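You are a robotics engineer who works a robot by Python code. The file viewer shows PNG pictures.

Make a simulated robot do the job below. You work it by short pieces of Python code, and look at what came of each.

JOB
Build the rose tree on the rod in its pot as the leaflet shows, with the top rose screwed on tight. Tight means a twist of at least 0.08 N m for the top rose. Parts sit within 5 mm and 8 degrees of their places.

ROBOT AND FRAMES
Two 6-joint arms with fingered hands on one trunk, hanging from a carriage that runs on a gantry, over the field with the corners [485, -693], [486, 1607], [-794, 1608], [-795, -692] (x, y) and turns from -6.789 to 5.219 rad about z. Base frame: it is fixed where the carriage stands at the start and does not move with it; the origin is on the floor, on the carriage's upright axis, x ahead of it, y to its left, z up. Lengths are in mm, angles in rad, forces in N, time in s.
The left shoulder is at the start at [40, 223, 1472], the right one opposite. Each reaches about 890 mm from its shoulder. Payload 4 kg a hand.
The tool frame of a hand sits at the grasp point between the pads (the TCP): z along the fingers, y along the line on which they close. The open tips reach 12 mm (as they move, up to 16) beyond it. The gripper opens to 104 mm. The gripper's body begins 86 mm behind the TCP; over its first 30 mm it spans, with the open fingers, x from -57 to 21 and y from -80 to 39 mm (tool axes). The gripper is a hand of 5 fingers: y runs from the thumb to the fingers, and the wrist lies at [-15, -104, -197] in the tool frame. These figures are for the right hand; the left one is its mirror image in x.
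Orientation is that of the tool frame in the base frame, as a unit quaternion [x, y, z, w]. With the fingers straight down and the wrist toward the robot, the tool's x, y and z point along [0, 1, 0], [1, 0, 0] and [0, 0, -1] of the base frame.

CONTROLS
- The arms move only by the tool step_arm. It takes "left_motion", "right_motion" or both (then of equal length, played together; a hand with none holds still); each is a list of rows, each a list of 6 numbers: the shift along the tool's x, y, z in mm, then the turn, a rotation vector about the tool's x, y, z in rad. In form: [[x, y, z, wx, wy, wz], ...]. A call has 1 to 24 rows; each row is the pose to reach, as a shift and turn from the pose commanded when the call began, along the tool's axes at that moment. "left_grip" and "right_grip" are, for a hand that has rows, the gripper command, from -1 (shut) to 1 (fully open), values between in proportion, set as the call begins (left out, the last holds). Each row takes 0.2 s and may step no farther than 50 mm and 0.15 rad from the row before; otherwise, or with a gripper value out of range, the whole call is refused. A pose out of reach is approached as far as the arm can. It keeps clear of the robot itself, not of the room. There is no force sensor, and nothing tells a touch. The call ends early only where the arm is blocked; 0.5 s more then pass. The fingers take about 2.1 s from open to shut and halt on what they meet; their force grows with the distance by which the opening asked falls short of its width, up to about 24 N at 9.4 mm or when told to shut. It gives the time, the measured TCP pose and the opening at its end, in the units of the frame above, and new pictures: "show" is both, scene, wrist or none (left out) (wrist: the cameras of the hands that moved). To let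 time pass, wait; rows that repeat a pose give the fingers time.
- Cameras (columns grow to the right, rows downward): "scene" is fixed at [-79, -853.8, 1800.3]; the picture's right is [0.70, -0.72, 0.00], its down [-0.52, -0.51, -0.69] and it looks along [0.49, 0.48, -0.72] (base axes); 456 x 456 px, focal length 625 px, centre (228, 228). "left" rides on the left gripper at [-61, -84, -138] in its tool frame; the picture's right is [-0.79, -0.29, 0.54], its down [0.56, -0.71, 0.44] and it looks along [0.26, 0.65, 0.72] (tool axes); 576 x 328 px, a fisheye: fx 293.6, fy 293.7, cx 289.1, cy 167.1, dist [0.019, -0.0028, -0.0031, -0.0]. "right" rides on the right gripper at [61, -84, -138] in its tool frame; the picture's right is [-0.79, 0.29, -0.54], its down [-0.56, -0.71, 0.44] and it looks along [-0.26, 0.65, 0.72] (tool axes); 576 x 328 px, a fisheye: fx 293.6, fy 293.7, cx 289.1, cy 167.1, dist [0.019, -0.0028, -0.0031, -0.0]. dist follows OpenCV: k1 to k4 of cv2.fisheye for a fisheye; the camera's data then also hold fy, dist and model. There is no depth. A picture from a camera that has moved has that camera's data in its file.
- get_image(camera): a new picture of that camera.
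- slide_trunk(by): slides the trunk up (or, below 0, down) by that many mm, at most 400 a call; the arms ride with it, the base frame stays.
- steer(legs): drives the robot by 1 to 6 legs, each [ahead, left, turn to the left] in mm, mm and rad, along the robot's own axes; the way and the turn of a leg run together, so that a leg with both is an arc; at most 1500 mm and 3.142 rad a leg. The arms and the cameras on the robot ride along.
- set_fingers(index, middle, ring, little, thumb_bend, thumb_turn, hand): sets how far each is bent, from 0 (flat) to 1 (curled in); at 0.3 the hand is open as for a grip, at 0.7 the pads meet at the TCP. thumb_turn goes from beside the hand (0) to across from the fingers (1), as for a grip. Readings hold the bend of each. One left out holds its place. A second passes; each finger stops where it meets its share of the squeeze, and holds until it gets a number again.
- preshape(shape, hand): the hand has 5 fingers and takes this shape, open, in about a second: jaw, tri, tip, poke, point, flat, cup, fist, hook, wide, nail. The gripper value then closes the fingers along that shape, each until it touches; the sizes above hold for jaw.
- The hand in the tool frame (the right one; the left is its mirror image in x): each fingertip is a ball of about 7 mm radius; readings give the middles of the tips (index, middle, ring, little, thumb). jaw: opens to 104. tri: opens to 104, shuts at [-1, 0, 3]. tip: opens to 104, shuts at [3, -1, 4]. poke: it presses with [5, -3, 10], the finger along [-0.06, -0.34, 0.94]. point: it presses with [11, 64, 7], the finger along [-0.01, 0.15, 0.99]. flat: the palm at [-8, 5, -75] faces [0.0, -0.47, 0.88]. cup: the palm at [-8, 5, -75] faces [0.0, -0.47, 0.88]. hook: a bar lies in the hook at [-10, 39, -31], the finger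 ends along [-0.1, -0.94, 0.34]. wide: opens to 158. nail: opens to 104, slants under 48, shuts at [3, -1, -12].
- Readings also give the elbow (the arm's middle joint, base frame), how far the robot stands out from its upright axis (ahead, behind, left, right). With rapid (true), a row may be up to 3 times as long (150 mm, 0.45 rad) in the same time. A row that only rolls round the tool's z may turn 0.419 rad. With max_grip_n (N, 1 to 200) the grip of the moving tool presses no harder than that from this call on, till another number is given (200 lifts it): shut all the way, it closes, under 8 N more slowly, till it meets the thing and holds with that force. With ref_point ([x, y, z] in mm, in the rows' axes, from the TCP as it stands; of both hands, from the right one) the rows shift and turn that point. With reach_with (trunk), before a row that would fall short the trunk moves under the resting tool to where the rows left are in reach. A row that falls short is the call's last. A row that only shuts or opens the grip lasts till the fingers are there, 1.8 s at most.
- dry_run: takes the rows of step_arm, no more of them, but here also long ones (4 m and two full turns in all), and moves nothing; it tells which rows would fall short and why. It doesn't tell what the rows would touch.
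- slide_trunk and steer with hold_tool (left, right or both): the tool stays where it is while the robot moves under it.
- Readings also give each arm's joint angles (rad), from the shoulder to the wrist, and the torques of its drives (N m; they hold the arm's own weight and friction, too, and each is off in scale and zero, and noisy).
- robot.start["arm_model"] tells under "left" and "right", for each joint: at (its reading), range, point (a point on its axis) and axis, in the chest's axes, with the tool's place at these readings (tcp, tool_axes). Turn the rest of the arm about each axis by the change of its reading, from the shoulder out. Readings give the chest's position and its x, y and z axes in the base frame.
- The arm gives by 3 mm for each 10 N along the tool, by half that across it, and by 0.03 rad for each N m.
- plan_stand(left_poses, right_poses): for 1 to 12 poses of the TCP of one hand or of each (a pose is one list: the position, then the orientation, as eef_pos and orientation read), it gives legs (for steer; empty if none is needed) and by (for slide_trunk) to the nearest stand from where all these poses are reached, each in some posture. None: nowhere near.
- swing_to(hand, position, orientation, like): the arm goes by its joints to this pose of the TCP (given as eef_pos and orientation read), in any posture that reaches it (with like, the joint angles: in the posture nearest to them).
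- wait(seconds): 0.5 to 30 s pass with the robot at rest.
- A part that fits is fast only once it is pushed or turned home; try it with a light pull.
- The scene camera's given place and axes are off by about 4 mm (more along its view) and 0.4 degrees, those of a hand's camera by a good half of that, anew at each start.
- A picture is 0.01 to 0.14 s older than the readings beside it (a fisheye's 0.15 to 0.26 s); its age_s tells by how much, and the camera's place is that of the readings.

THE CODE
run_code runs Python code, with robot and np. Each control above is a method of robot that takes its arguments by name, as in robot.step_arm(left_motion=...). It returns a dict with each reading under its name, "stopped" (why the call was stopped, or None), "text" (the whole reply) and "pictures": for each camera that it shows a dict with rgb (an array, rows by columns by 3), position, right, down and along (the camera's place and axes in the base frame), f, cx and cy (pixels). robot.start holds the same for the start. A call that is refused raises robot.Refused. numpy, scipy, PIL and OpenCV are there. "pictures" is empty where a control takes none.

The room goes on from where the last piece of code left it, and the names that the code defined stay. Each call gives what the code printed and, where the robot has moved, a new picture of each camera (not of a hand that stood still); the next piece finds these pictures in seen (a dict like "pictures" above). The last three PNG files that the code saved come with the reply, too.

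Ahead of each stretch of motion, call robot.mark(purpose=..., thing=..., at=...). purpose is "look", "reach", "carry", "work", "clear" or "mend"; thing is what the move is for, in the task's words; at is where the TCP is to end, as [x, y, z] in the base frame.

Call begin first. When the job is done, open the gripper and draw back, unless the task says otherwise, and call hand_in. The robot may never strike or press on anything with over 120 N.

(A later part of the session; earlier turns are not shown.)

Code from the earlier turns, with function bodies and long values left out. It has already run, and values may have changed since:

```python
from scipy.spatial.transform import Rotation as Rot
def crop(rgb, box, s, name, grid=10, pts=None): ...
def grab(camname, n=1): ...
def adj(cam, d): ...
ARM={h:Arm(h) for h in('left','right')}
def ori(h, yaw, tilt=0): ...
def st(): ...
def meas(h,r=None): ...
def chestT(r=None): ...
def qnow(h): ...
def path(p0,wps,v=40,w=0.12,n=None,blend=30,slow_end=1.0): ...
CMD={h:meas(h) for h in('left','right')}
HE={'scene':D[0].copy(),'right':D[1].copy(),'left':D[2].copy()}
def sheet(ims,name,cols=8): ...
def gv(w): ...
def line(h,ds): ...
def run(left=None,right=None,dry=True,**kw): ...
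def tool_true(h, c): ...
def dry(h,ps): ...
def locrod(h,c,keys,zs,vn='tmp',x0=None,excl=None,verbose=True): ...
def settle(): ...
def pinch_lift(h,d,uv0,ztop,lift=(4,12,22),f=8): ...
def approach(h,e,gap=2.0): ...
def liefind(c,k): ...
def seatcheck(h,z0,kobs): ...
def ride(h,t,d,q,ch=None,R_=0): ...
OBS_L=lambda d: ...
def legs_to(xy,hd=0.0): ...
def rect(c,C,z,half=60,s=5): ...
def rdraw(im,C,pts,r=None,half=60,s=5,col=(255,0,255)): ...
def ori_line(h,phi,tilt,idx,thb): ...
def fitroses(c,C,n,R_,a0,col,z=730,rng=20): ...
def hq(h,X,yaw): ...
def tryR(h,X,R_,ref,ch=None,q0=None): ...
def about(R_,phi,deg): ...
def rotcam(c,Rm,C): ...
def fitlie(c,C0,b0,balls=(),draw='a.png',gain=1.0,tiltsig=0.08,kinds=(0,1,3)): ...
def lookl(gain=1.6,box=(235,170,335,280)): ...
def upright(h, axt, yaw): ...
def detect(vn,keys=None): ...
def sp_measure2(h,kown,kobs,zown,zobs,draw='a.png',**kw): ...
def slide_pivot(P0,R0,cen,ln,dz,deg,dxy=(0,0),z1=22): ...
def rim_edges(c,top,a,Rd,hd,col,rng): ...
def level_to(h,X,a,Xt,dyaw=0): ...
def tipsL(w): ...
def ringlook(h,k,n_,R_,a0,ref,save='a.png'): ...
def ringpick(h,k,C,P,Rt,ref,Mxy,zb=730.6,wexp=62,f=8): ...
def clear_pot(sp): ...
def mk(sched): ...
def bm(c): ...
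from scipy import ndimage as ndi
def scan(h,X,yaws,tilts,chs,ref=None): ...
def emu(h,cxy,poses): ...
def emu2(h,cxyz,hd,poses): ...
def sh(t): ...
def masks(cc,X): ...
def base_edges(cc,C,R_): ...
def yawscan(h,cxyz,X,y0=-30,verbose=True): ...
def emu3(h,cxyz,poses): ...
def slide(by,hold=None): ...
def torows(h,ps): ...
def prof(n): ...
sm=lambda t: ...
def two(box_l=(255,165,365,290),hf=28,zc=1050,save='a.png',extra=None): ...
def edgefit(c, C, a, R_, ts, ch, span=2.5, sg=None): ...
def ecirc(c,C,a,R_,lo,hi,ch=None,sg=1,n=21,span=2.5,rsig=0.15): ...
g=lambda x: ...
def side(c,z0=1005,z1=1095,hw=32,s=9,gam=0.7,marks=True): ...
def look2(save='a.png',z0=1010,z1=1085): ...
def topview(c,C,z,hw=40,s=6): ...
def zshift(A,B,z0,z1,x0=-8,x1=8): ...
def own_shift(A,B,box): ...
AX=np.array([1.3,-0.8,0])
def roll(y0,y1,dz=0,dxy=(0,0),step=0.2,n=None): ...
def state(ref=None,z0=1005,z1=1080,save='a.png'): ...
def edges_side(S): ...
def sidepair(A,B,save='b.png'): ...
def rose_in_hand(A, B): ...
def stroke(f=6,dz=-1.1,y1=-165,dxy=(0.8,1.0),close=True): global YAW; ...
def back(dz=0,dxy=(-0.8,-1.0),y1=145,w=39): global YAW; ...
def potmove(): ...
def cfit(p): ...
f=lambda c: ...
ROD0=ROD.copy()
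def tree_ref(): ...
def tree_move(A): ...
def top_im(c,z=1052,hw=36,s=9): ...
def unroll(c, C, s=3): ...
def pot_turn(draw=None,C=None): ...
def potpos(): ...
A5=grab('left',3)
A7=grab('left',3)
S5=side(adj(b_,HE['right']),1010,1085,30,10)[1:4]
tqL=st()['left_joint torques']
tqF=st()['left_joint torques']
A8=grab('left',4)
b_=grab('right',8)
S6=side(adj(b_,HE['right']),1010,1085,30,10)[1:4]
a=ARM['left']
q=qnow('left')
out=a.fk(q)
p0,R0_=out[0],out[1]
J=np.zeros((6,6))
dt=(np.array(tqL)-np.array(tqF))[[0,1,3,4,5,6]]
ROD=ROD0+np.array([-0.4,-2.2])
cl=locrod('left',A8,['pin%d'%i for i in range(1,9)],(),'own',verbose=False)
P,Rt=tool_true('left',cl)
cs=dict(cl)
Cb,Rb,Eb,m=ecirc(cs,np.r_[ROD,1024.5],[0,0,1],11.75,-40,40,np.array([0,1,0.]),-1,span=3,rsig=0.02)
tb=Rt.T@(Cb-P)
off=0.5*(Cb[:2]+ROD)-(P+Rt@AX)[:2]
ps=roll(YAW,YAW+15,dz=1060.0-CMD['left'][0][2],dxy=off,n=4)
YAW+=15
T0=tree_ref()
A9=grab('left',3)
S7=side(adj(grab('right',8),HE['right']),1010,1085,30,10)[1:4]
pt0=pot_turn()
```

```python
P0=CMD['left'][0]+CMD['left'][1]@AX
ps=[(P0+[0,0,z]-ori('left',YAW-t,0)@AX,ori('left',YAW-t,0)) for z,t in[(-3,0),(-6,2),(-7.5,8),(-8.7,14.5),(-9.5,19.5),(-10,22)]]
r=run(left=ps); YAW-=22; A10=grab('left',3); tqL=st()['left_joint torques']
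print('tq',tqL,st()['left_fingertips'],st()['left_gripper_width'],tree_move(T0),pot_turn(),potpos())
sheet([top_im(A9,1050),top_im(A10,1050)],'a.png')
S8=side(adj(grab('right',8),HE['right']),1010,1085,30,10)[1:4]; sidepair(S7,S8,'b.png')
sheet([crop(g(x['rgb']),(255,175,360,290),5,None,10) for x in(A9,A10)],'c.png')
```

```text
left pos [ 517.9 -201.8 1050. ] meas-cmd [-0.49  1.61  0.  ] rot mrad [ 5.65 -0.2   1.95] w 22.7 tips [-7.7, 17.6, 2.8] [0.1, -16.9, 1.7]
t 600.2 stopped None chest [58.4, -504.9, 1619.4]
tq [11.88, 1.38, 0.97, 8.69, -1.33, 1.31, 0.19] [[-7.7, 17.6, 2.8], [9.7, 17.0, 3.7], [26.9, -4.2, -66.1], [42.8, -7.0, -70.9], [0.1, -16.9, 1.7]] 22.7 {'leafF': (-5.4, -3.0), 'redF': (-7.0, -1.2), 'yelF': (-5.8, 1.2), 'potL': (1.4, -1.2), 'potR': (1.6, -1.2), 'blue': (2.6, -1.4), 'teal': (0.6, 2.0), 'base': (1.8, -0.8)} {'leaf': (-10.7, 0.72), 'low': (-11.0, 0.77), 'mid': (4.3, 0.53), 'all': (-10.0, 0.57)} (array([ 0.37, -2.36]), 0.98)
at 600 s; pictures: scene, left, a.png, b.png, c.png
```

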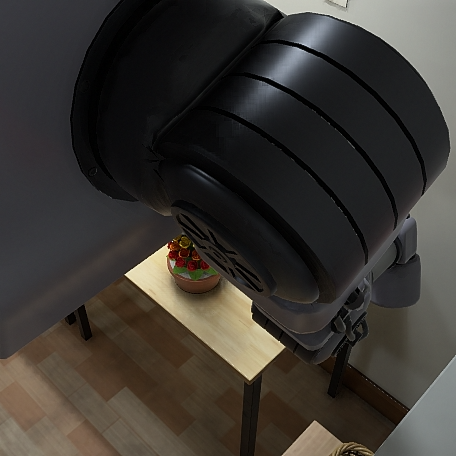

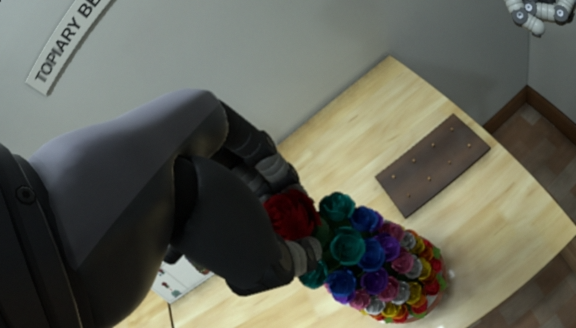

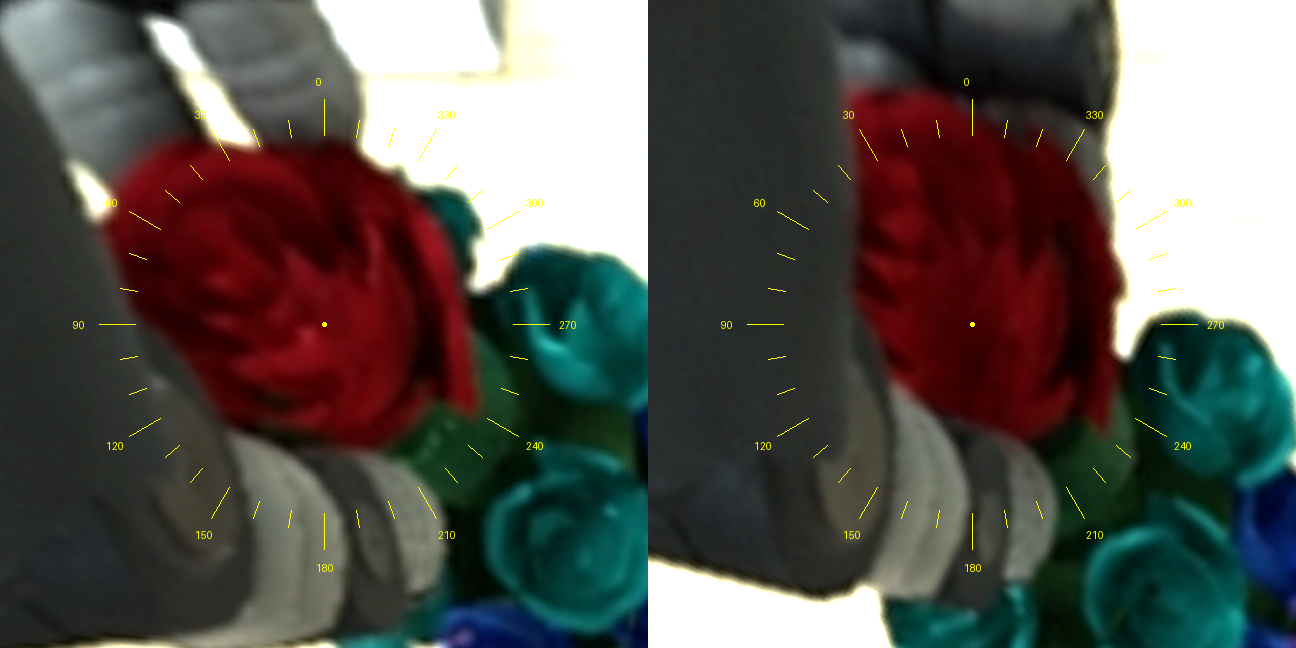

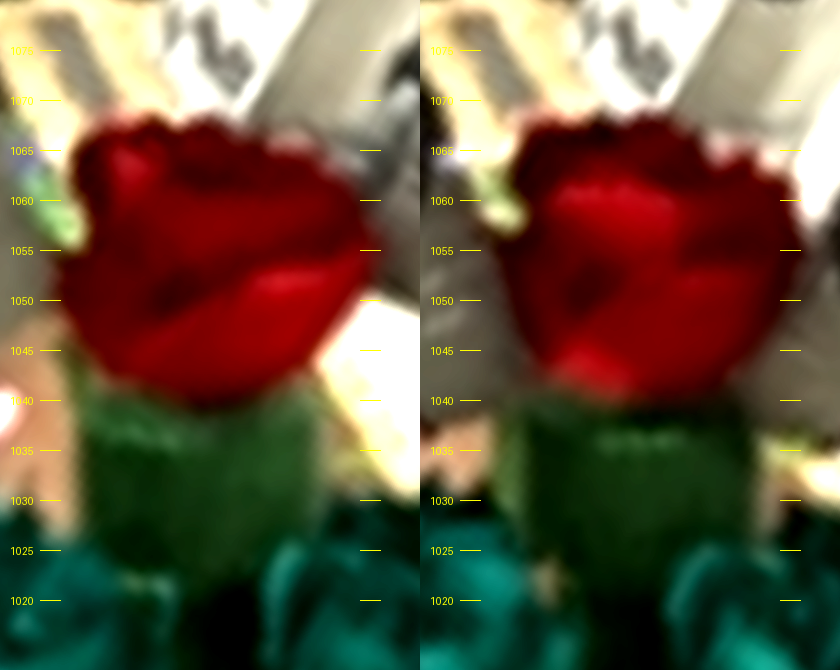

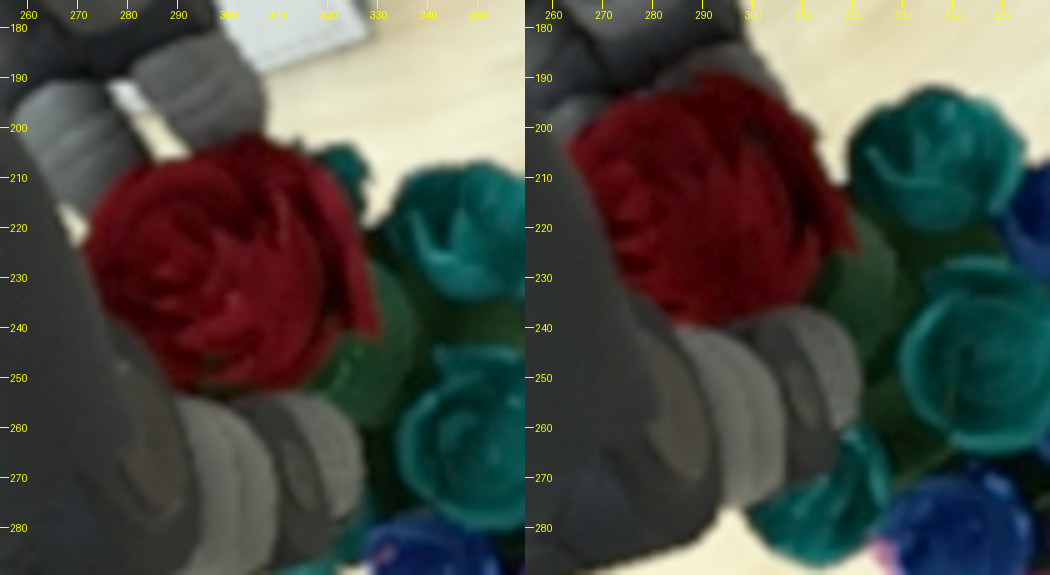

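```python
r=run(left=line('left',[[0,0,-2.5],[0,0,-4.5]])); A11=grab('left',3)
print('tq',st()['left_joint torques'],st()['left_fingertips'],st()['left_gripper_width'],own_shift(A10,A11,(275,205,312,235)),pot_turn())
S9=side(adj(grab('right',8),HE['right']),1010,1085,30,10)[1:4]; sidepair(S8,S9,'b.png')
```

```text
left pos [ 518.2 -200.1 1047.8] meas-cmd [-0.19  3.31  2.3 ] rot mrad [ 8.28 -5.95  0.48] w 20.6 tips [-7.0, 14.7, 3.1] [1.1, -18.0, 1.8]
t 601.1 stopped None chest [58.6, -504.7, 1619.6]
tq [8.4, 0.36, 1.06, 6.12, -0.84, 0.88, 0.16] [[-7.0, 14.7, 3.1], [10.7, 15.1, 3.1], [26.9, -4.2, -66.1], [42.8, -7.0, -70.9], [1.1, -18.0, 1.8]] 20.6 (np.float64(-2.2), np.float64(2.2), 0.852) {'leaf': (-18.0, 0.75), 'low': (-17.7, 0.71), 'mid': (5.0, 0.43), 'all': (-17.0, 0.55)}
at 601 s; pictures: scene, b.png
```

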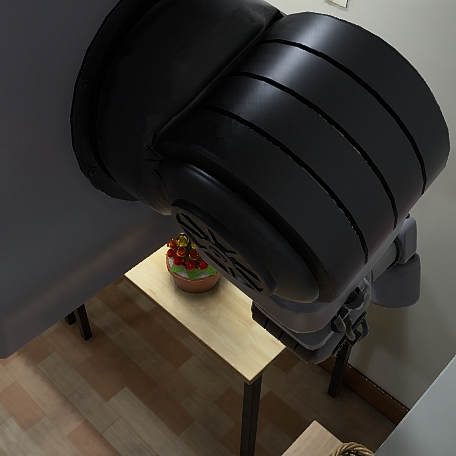

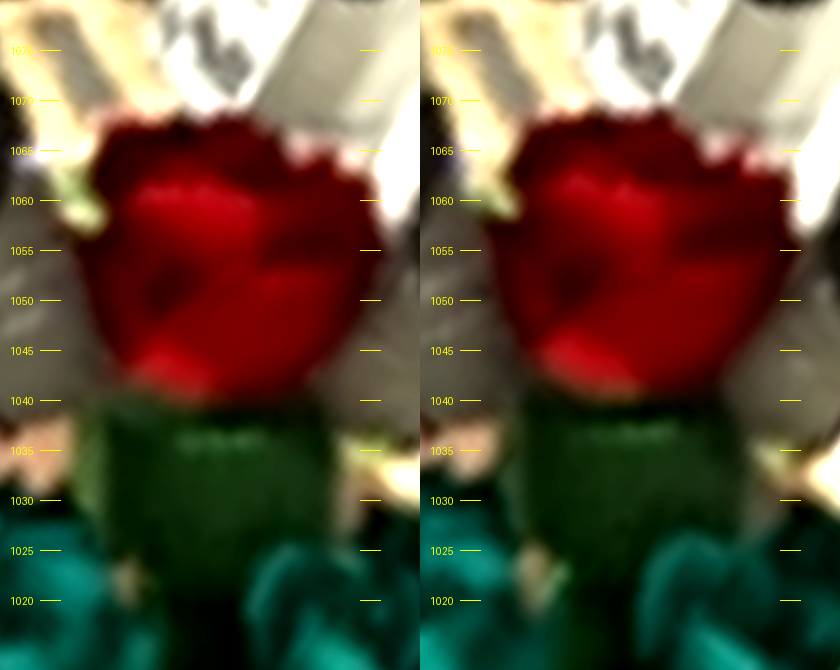

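```python
h='left'; P,Rt=CMD[h]
ps=path(CMD[h],[(P+[0,0,55],Rt),(P+[-25,70,110],Rt)],v=30,blend=14)
print(dry(h,ps))
robot.mark(purpose='clear',thing='top rose',at=ps[-1][0].round(1).tolist())
r=run(left=line(h,[[0,0,0]]),left_grip=gv(55))
r=run(left=ps,left_grip=gv(90)); settle()
print(pot_turn(),potpos())
b_=grab('right',10); co=adj(b_,HE['right']); c=grab('left',8); cw=adj(c,HE['left'])
dp=potpos()[0]; ROD=ROD0+dp
im,_,_,_,_=side(co,705,1085,80,3); imz,_,_,_,_=side(co,985,1080,42,9)
sheet([im,imz],'a.png'); crop(g(c['rgb']),(260,100,520,328),4,'b.png',20)
```

```text
every row is in reach
left pos [ 518.7 -202.5 1045.8] meas-cmd [0.31 0.91 0.3 ] rot mrad [ 8.48 -0.3  -0.88] w 53.8 tips [-8.4, 33.4, 4.2] [0.2, -35.4, 2.9]
t 603.3 stopped None chest [58.6, -504.8, 1619.5]
left pos [ 495.3 -134.2 1157.1] meas-cmd [ 1.91 -0.79  1.6 ] rot mrad [ 7.01 -1.66 -0.88] w 90.5 tips [-9.9, 51.4, 3.8] [-0.6, -52.3, 2.6]
t 605.2 stopped None chest [58.7, -504.9, 1619.5]
{'leaf': (-19.0, 0.82), 'low': (-19.0, 0.75), 'mid': (4.0, 0.42), 'all': (-18.7, 0.56)} (array([-1.03,  0.44]), 0.948)
at 606 s; pictures: scene, left, a.png, b.png
```

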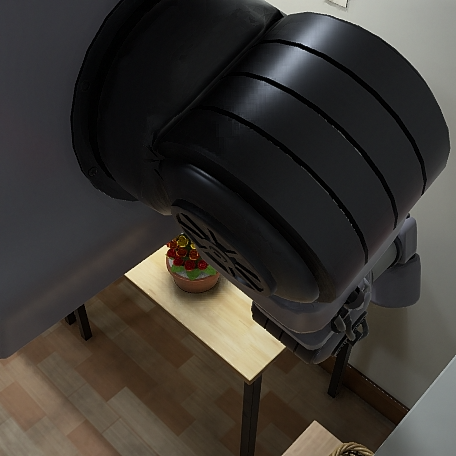

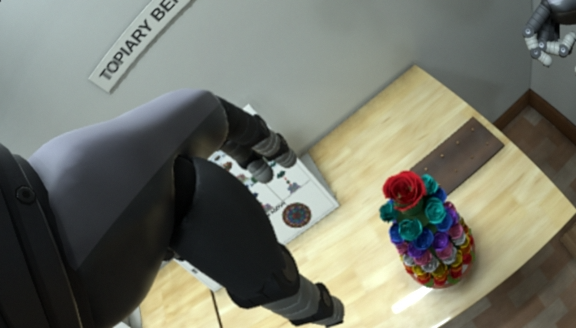

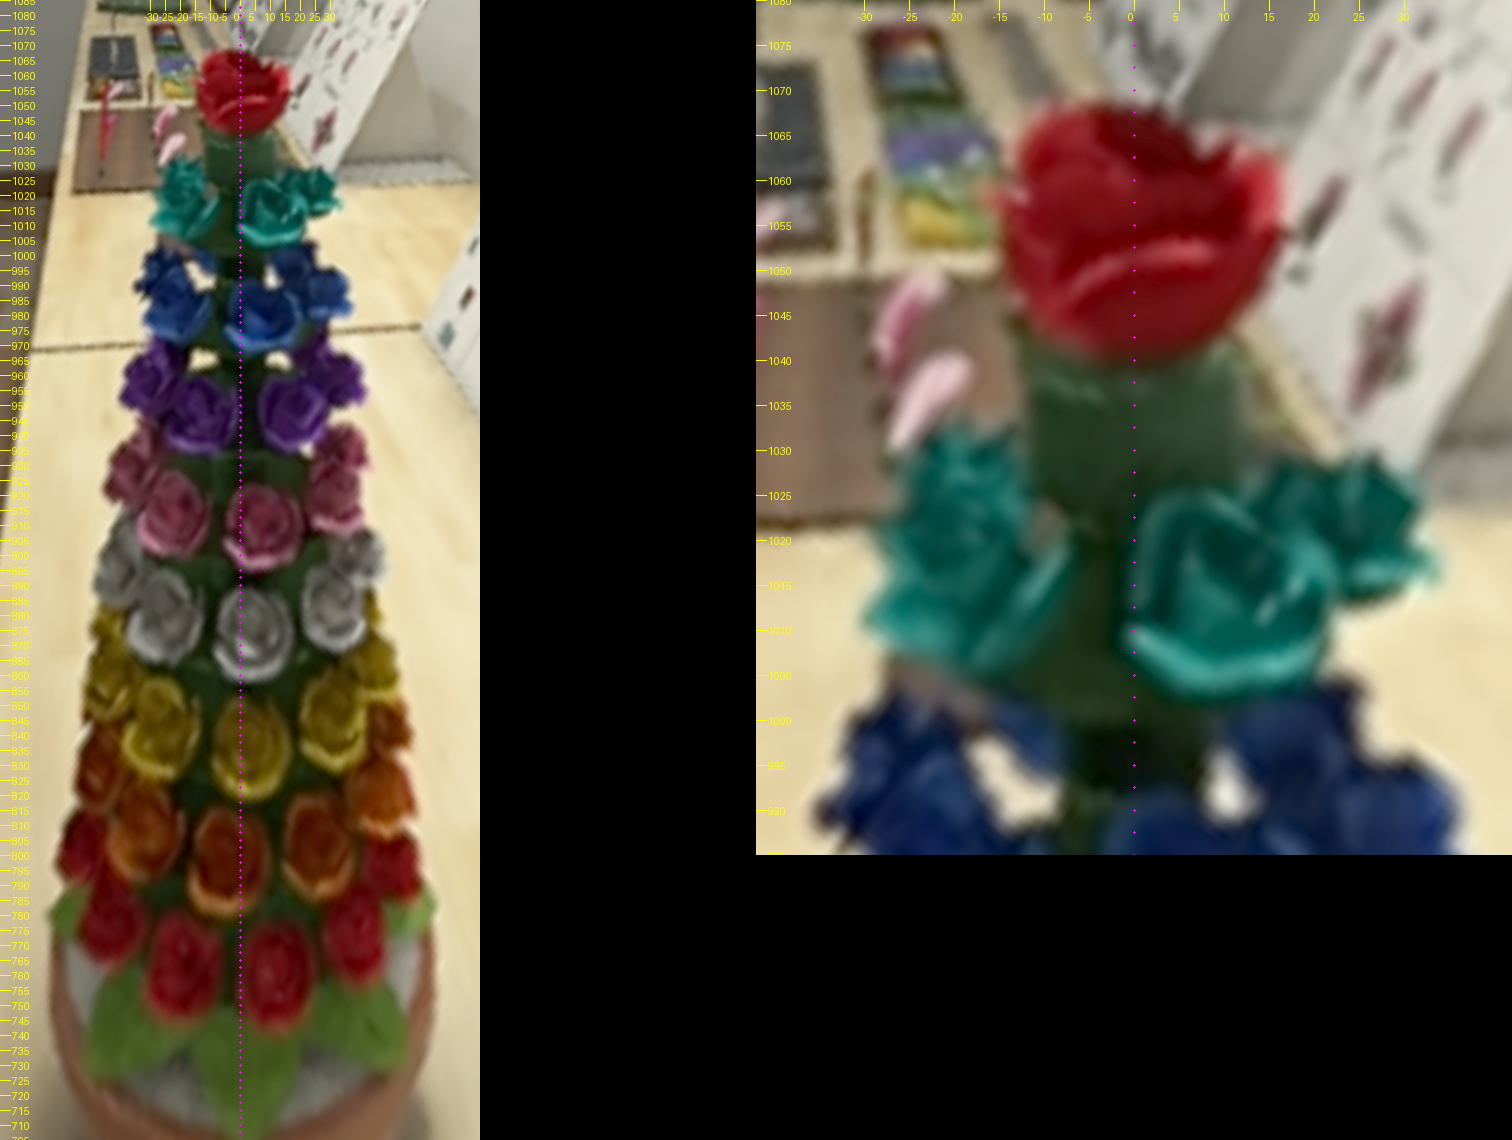

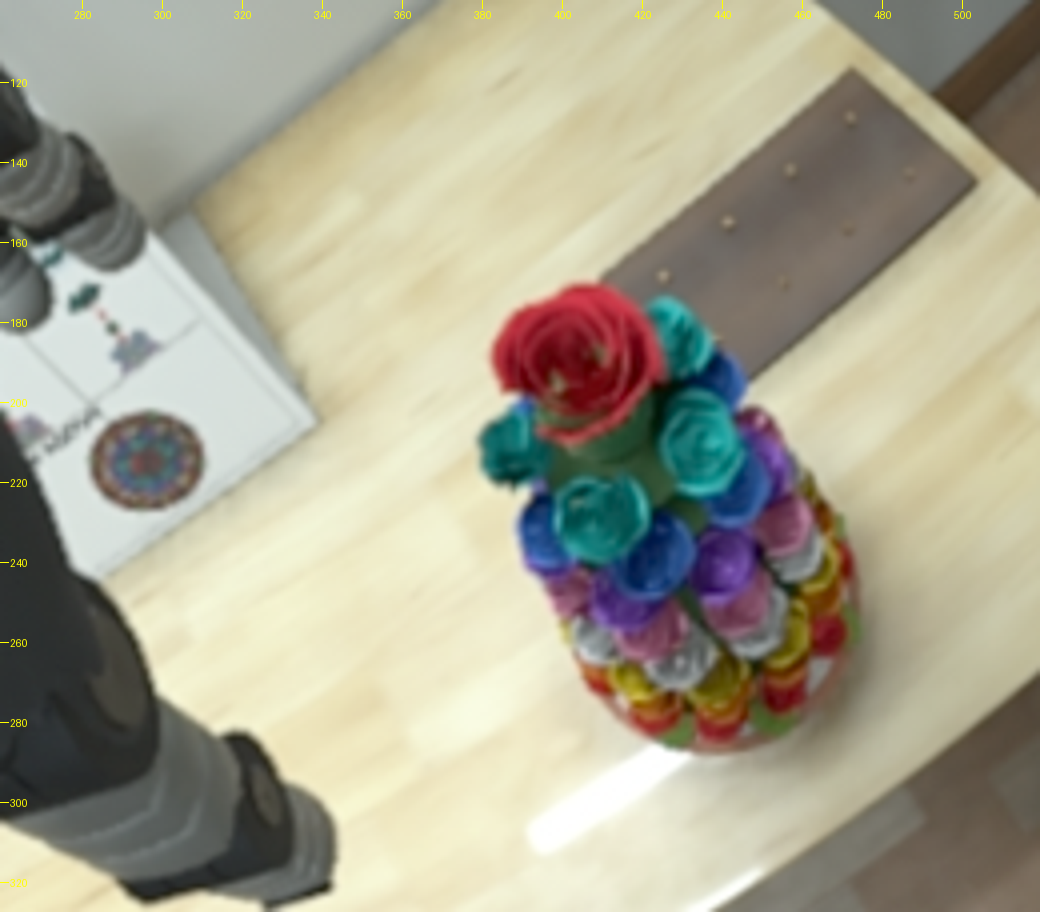

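Request:
hand_in()

```text
Handed in.
```

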